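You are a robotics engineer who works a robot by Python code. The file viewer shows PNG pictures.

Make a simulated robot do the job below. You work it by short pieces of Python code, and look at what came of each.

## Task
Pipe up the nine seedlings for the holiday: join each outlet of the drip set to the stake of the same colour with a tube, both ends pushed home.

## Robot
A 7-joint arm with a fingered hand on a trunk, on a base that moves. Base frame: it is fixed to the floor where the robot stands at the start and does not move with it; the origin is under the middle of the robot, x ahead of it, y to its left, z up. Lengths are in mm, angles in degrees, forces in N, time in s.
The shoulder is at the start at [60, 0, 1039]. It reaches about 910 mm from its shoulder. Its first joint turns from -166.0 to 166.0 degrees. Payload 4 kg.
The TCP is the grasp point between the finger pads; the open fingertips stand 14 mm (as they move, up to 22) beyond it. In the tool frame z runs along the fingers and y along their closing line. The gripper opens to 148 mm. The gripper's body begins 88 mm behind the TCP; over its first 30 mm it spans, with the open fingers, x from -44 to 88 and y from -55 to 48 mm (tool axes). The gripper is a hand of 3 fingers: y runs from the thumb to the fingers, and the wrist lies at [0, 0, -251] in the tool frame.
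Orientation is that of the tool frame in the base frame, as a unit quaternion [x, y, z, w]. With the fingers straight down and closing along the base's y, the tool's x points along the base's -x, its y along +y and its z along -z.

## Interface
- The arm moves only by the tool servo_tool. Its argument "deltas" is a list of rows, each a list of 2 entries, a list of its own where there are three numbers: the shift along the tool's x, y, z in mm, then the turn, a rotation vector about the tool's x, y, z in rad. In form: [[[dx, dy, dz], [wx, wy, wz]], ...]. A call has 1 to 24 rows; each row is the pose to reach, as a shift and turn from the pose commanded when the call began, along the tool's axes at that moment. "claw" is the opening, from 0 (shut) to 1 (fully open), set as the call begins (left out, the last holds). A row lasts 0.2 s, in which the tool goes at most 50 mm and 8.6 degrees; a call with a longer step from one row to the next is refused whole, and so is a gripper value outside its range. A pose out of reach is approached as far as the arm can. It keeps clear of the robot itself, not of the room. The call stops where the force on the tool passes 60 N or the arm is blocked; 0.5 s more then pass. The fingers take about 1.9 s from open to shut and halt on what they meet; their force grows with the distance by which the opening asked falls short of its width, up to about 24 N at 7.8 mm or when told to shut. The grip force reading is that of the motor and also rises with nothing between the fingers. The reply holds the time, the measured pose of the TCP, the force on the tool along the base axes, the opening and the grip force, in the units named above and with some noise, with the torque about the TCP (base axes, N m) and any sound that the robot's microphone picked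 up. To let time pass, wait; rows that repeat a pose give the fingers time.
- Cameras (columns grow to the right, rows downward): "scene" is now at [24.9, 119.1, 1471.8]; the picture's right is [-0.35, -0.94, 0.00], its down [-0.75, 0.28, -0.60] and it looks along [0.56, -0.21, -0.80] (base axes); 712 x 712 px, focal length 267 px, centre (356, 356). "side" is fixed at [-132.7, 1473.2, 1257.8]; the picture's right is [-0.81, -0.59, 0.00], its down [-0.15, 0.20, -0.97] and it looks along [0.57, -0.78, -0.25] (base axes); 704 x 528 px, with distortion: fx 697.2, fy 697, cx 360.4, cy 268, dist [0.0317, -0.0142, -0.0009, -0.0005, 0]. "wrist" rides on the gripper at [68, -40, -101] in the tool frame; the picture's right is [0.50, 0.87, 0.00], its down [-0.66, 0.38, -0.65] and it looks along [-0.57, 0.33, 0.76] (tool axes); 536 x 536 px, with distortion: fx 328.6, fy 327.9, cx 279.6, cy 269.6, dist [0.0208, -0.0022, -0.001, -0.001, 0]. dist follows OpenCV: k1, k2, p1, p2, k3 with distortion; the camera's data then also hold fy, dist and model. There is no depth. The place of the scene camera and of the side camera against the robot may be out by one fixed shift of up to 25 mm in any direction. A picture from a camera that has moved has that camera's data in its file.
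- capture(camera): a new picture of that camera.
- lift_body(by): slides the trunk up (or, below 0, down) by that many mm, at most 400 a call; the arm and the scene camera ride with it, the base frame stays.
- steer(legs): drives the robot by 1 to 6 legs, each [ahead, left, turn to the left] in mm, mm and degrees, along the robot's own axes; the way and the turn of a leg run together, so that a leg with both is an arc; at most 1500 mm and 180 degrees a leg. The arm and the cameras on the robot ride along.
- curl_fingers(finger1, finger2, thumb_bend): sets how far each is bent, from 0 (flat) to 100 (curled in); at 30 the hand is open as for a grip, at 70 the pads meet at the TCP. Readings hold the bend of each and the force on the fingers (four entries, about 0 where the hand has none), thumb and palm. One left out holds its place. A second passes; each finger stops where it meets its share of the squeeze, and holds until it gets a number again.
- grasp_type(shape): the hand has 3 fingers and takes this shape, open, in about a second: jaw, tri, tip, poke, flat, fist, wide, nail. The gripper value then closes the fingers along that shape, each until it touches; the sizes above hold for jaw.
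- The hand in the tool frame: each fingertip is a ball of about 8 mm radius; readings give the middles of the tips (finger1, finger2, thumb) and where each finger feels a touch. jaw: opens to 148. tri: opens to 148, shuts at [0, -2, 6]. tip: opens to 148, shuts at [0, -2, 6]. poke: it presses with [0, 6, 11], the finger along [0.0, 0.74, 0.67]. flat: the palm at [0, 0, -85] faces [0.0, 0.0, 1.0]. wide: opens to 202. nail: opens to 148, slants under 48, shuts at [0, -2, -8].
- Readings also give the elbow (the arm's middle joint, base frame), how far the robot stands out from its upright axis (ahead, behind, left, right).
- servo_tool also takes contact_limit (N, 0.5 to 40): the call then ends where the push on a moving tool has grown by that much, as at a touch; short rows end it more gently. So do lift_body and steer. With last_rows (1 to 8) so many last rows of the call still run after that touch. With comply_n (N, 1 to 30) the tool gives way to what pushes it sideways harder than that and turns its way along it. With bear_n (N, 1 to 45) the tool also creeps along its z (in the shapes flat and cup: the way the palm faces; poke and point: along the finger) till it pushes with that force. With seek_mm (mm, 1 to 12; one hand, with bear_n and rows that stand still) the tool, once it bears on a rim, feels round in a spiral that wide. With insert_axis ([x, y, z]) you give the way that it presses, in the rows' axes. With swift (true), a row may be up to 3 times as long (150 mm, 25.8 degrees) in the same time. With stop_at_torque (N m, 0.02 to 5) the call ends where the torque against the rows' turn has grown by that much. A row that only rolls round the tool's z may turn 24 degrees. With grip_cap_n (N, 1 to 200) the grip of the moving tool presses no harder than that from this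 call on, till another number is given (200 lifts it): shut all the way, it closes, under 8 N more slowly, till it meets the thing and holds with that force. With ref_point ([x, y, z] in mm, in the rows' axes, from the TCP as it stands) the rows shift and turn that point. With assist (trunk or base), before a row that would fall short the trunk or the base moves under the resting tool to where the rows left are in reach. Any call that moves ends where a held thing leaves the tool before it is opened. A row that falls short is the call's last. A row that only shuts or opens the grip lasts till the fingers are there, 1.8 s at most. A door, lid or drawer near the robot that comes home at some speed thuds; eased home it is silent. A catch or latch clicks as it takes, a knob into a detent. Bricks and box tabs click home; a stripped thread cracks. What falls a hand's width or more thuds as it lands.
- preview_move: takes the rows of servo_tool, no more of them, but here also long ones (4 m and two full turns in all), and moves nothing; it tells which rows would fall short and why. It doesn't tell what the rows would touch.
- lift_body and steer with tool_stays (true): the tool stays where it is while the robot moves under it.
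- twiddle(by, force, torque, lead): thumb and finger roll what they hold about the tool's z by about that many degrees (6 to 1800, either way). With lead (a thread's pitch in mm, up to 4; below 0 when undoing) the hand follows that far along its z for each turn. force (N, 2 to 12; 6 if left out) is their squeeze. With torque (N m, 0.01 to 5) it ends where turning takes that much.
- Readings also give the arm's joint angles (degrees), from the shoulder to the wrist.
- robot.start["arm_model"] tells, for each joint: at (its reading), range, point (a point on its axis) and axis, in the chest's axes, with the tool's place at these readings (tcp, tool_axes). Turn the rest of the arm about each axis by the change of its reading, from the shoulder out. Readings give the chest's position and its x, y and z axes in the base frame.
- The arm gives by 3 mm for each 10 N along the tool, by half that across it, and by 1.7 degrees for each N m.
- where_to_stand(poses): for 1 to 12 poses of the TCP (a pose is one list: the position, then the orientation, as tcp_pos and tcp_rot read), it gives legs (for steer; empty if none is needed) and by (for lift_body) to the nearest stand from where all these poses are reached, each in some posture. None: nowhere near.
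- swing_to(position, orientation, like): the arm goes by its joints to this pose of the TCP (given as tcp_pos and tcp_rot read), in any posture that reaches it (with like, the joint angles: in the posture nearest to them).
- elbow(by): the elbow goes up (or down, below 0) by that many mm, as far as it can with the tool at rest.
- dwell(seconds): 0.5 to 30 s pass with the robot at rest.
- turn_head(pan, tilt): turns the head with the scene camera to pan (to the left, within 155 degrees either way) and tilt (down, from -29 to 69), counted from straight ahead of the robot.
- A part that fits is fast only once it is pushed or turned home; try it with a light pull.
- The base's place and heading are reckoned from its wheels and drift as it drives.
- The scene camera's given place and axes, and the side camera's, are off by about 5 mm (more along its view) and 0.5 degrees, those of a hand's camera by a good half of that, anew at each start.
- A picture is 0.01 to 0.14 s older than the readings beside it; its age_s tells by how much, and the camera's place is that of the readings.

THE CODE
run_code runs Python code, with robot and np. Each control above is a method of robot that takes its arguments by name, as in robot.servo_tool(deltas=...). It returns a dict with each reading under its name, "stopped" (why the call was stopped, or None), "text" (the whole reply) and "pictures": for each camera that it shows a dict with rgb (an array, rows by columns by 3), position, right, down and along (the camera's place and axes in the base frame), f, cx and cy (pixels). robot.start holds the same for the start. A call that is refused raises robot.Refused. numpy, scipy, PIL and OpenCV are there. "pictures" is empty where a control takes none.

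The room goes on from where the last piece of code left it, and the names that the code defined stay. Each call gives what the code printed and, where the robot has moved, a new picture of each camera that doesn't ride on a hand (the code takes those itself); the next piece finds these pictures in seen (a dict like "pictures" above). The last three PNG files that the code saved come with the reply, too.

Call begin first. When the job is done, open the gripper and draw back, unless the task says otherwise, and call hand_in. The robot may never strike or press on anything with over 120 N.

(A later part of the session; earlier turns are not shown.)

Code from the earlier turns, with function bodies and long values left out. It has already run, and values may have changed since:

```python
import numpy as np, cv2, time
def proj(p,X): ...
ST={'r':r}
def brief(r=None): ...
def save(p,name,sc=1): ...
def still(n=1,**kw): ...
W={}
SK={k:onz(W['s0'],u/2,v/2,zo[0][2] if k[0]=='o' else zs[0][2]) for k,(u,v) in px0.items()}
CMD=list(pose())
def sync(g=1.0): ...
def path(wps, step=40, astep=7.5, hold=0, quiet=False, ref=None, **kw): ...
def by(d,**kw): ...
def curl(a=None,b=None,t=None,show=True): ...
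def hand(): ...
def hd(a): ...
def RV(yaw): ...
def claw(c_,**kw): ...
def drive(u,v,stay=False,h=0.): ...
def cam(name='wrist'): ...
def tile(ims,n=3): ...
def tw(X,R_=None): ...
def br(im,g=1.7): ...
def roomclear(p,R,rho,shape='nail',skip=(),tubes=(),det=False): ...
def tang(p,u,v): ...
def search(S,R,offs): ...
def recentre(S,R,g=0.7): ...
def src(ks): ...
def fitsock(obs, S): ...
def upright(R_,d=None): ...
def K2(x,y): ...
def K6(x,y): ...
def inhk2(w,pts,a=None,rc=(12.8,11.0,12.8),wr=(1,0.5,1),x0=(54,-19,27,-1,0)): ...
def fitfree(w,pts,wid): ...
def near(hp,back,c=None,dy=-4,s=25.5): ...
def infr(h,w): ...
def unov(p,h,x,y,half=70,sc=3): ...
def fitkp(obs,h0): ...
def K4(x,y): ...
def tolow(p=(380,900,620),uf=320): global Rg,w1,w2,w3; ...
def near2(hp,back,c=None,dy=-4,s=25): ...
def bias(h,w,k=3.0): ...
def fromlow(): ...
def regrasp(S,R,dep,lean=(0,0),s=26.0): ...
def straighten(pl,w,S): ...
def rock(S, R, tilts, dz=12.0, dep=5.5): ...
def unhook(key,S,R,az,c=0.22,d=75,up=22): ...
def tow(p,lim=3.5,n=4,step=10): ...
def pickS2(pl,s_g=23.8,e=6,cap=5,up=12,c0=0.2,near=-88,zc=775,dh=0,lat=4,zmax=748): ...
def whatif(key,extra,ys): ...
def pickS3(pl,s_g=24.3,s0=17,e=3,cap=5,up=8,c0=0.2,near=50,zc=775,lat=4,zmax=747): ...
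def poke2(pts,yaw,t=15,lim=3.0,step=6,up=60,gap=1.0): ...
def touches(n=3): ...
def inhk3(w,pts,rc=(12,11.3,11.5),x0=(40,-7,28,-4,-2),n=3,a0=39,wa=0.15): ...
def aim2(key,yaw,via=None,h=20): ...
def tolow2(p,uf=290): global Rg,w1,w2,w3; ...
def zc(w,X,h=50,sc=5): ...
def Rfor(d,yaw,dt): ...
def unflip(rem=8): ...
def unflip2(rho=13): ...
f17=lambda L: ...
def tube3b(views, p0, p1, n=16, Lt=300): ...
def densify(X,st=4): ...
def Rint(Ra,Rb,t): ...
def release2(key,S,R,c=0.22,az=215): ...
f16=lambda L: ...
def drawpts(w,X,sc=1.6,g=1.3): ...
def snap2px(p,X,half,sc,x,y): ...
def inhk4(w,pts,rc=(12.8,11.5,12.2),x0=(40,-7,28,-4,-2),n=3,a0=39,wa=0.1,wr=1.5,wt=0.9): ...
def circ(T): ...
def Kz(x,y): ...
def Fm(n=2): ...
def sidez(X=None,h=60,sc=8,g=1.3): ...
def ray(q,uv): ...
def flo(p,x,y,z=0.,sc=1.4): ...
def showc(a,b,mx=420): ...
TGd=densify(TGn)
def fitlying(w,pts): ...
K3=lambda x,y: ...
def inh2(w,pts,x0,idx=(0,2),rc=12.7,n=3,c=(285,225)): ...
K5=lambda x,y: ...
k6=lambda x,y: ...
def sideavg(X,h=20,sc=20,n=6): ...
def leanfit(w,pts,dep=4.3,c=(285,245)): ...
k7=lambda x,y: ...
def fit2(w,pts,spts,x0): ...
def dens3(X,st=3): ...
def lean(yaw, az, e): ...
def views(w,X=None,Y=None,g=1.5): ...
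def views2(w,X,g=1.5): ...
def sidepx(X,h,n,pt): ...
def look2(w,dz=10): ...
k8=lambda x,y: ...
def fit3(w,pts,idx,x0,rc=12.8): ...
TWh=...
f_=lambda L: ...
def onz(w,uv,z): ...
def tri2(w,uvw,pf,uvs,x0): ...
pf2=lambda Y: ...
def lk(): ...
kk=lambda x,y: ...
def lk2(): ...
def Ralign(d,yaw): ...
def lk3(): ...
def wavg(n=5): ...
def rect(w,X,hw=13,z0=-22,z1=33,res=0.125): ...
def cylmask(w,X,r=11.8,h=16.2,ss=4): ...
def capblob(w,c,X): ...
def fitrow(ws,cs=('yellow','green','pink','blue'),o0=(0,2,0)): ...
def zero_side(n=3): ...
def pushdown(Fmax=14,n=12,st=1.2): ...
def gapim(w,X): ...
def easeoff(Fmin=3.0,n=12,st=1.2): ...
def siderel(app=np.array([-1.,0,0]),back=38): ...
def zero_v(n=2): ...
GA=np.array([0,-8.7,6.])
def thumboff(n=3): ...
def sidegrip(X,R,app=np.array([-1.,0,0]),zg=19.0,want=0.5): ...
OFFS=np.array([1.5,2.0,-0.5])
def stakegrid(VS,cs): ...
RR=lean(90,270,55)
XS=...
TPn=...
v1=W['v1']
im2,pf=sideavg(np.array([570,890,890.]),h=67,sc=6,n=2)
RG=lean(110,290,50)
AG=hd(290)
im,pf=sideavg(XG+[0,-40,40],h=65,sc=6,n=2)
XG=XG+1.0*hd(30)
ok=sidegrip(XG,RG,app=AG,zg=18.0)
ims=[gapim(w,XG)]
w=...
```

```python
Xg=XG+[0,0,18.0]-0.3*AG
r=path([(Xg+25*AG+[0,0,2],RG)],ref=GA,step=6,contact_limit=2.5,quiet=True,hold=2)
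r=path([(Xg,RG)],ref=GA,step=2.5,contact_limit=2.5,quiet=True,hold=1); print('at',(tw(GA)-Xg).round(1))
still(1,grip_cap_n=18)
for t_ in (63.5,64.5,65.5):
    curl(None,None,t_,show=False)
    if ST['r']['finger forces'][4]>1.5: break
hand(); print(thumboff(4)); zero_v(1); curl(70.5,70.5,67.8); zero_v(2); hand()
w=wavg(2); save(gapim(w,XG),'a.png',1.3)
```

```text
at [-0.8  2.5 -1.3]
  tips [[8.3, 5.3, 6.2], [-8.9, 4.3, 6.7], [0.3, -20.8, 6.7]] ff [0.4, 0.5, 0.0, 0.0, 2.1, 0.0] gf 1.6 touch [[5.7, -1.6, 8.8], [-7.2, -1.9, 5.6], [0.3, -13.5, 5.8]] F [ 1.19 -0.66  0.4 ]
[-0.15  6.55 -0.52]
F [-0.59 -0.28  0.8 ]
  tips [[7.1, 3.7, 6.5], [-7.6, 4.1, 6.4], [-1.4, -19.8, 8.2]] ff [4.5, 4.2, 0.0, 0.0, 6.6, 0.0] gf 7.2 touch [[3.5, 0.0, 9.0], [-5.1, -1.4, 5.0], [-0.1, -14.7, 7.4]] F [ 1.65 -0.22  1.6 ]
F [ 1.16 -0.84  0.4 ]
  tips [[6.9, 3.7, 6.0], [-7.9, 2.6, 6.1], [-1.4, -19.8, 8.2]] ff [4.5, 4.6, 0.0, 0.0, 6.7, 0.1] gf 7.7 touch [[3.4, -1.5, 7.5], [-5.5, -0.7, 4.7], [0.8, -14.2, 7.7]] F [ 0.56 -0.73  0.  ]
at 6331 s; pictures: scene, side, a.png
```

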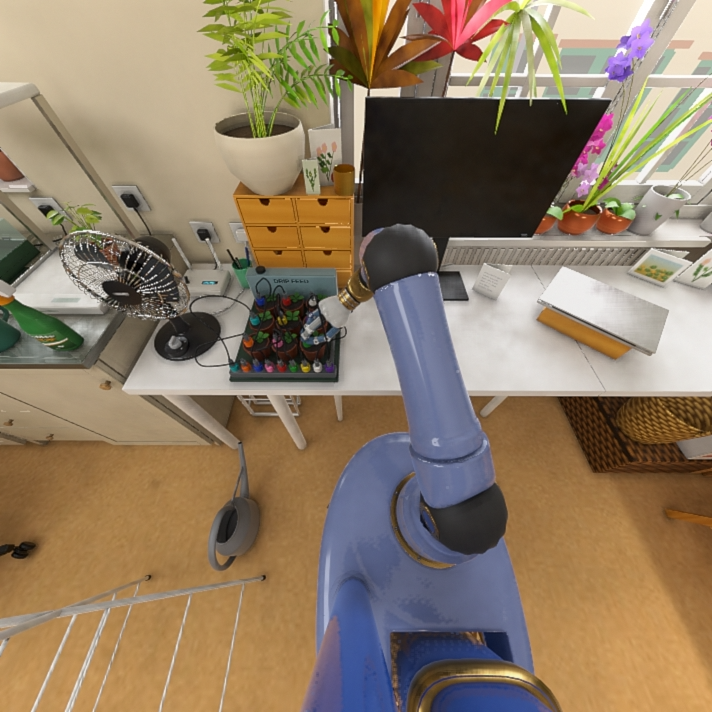

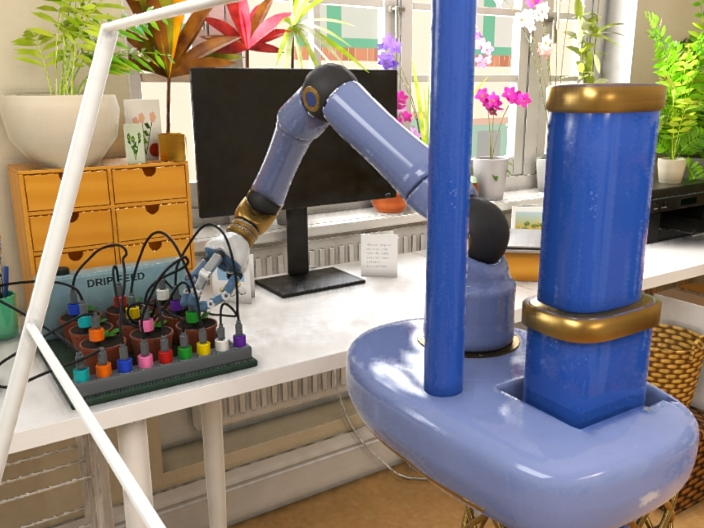

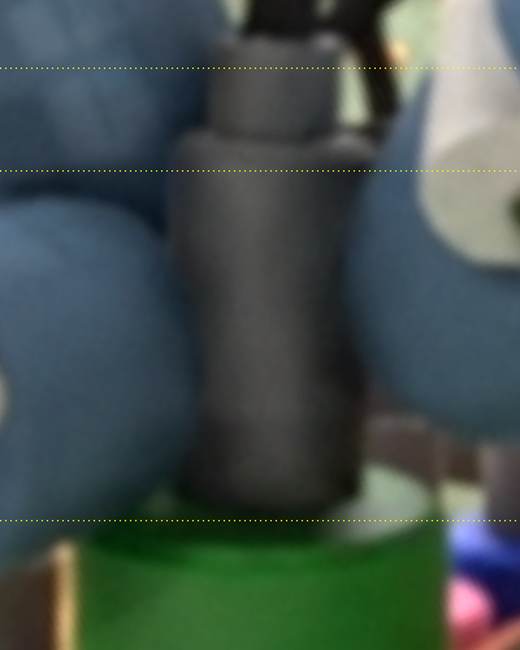

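```python
ims=[gapim(w,XG)]
curl(71,71,68.9); zero_v(2)
pushdown(14,n=12); w=wavg(2); ims.append(gapim(w,XG))
easeoff(4.5); curl(69.5,69.5,62.0,show=False); sync(); w=wavg(2); ims.append(gapim(w,XG))
by(CMD[1]@np.array([0,1.5,0])+[0,0,2.5],step=1.5,quiet=True); curl(None,None,61.0)
r=by(48*AG+[0,0,9],step=4,contact_limit=2.5)
save(tile(ims,3),'a.png',1.3)
```

```text
tips [[8.2, 6.9, 6.1], [-5.5, 8.0, 5.2], [-0.1, -15.1, 7.2]] ff [7.0, 9.5, 0.0, 0.1, 18.5, 0.0] gf 17.7 touch [[6.4, 1.5, 7.2], [-4.9, 3.3, 3.8], [1.0, -9.6, 7.2]] F [4.37 1.27 0.6 ]
F [ 0.62  0.57 -0.2 ]
[(1.2, -0.4, [-0.1, 0.4, 2.5]), (2.4, -2.1, [-0.7, 0.4, 6.1]), (3.6, -2.2, [1.8, 1.5, 6.2]), (4.8, -2.5, [1.5, 0.1, 8.1]), (6.0, -1.6, [0.3, 1.4, 10.1]), (7.2, -2.1, [0.6, 1.6, 11.5]), (8.4, -3.7, [2.1, 1.6, 13.4]), (9.6, -4.1, [1.4, 3.6, 16.4])]
  tips [[6.2, 6.0, 5.6], [-7.7, 6.1, 6.3], [0.2, -15.5, 7.3]] ff [11.6, 9.6, 0.0, 0.0, 20.7, 0.0] gf 21.0 touch [[3.8, 1.3, 9.2], [-6.4, 1.2, 4.9], [0.3, -10.8, 7.1]] F [ 1.39  3.63 16.4 ]
[14.3, 11.1, 8.8, 7.1, 4.1]
t 6345.4 pos [555.06 912.51 856.44] F [ 1.12 -1.68  2.8 ] w 16.8 gf 1.7 q [-22, 47, -15, 92, -116, -74, -48] stop stopped in row 2: the held thing left the tool; the commanded pose is now the measured one 
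  tips [[6.8, 3.9, 6.3], [-14.9, 2.3, 7.1], [0.0, -25.2, 5.4]] ff [2.7, 0.2, 0.0, 0.0, 0.0, 0.1] gf 1.5 touch [[8.3, -1.7, 11.4], None, None] F [-1.26 -2.02  1.1 ]
t 6350.3 pos [572.83 868.39 866.04] F [-0.22  0.01  0.2 ] w 15.1 gf 0.1 q [-18, 48, -16, 89, -119, -78, -49] stop None
at 6350 s; pictures: scene, side, a.png
```

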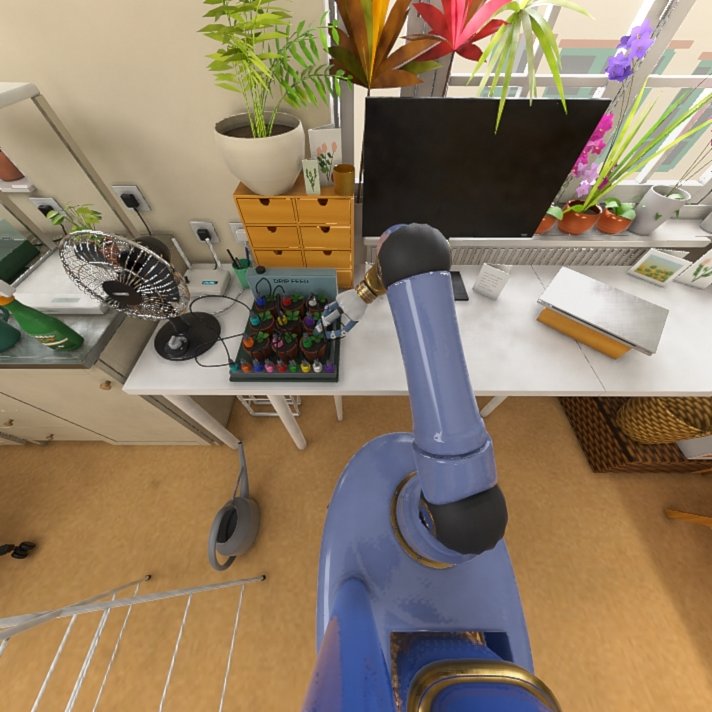

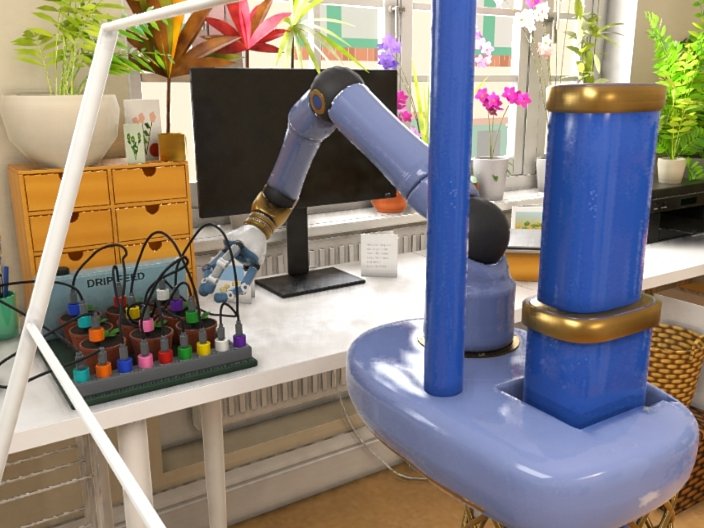

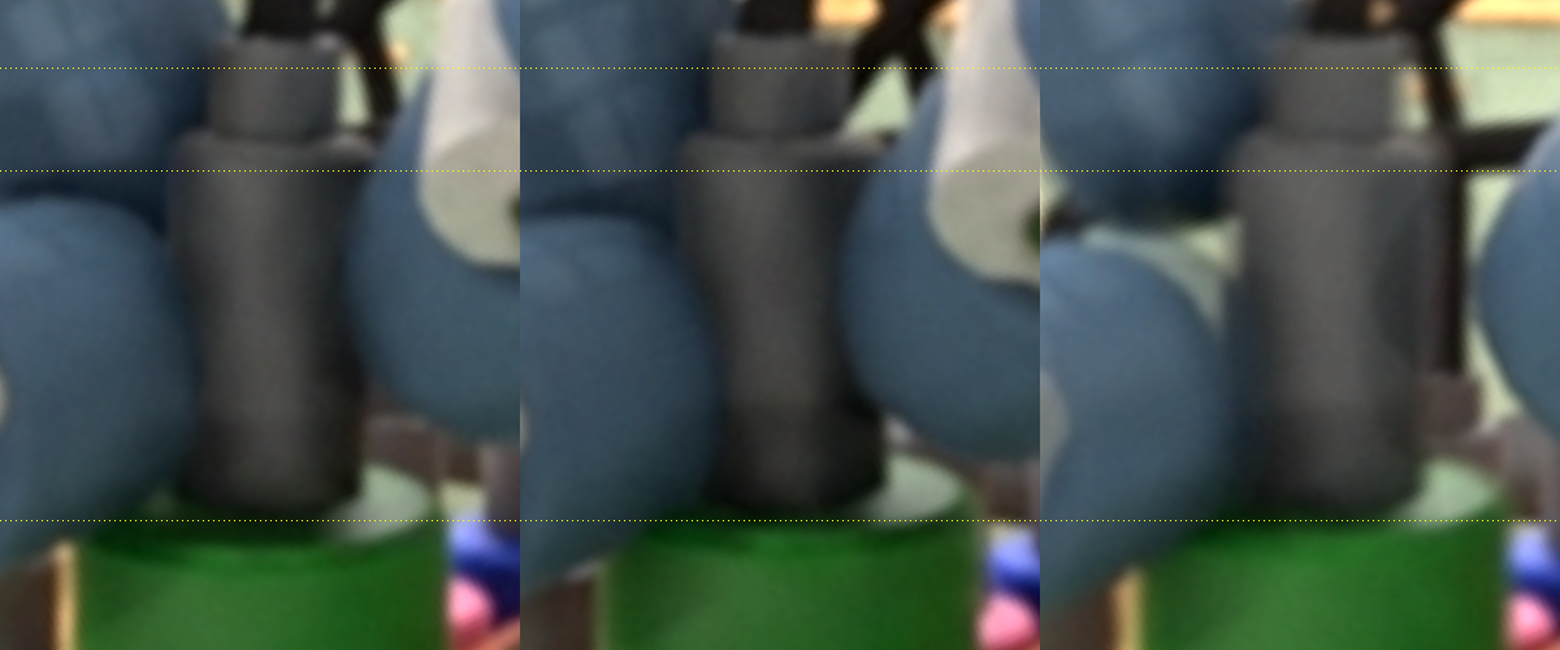

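```python
r=by(70*AG+[0,0,20],step=6,contact_limit=2.5,quiet=True)
if not r['stopped']:
    r=path([((590,720,930),lean(100,280,40)),((540,660,1000),RV(60))],step=10,astep=4,contact_limit=3)
if not r['stopped']:
    claw(1.0,grip_cap_n=200); still(8); drive(-120,600); brief()
ims=[cam('side')['rgb'].astype(float) for i in range(4)]; now=np.mean(ims,0).astype(np.uint8)
st=robot.start['pictures']['side']['rgb']
save(np.hstack([st,now]),'a.png',1.3)
im,pf=sideavg(np.array([580,990,850.]),h=125,sc=4.4,n=6); save(br(im,1.2),'b.png')
```

```text
t 6362.0 pos [538.94 659.68 999.24] F [ 0.32  0.26 -0.4 ] w 15.1 gf 0.0 q [-46, 19, -52, 100, -163, -68, 18] stop None 
base (array([-125.52,  599.02]), -0.6388828810360039) None
t 6368.4 pos [358.45 617.9  999.84] F [ 0.11  0.71 -0.4 ] w 147.7 gf 0.1 q [-46, 19, -52, 100, -163, -69, 18] stop None
at 6368 s; pictures: scene, side, a.png, b.png
```

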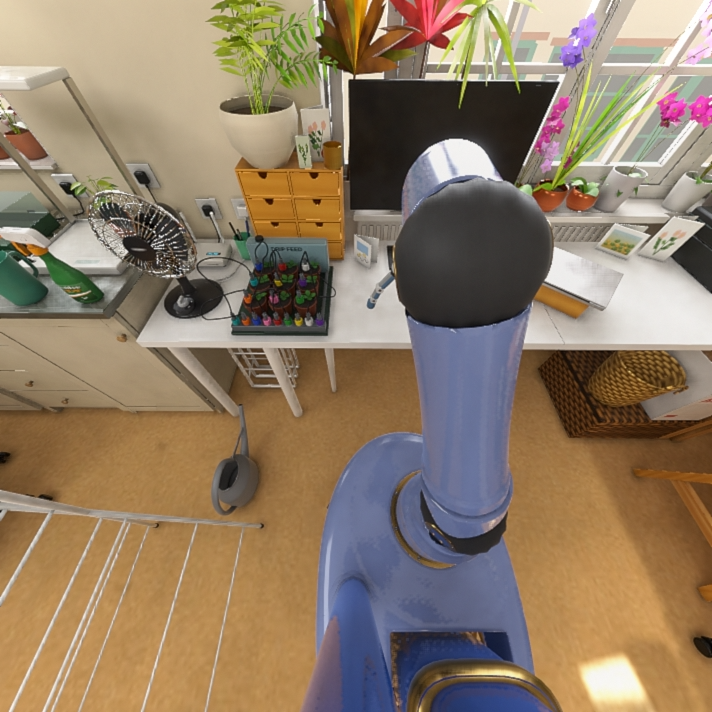

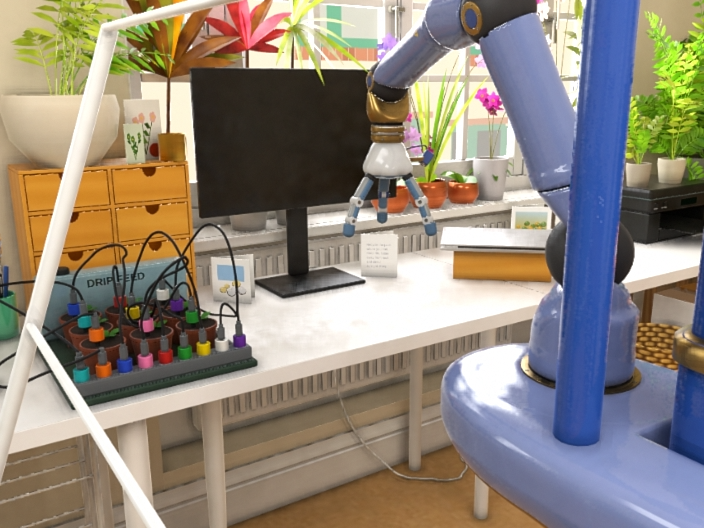

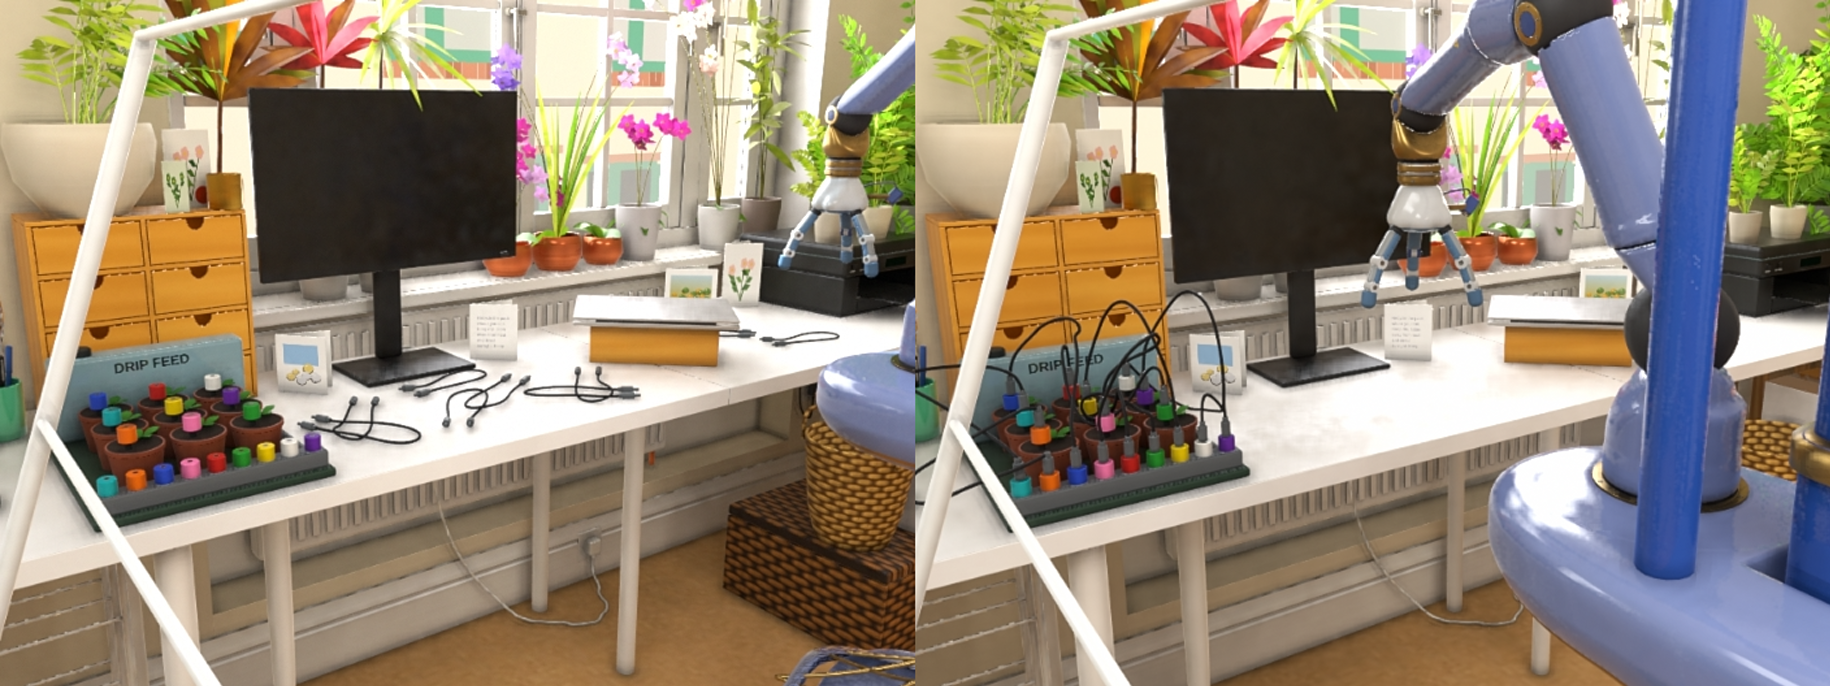

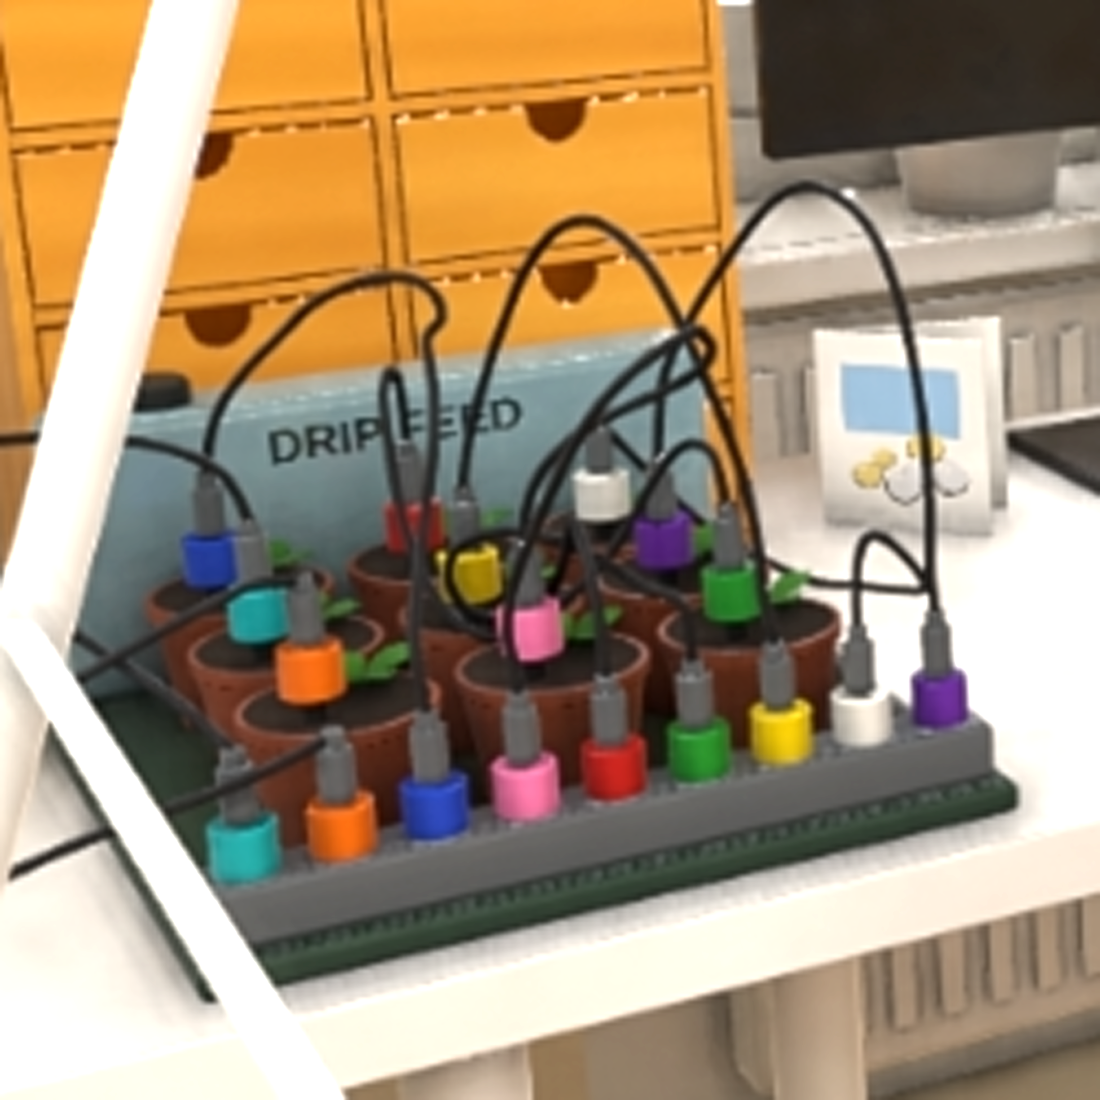

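Request:
hand_in()

```text
Handed in.
```

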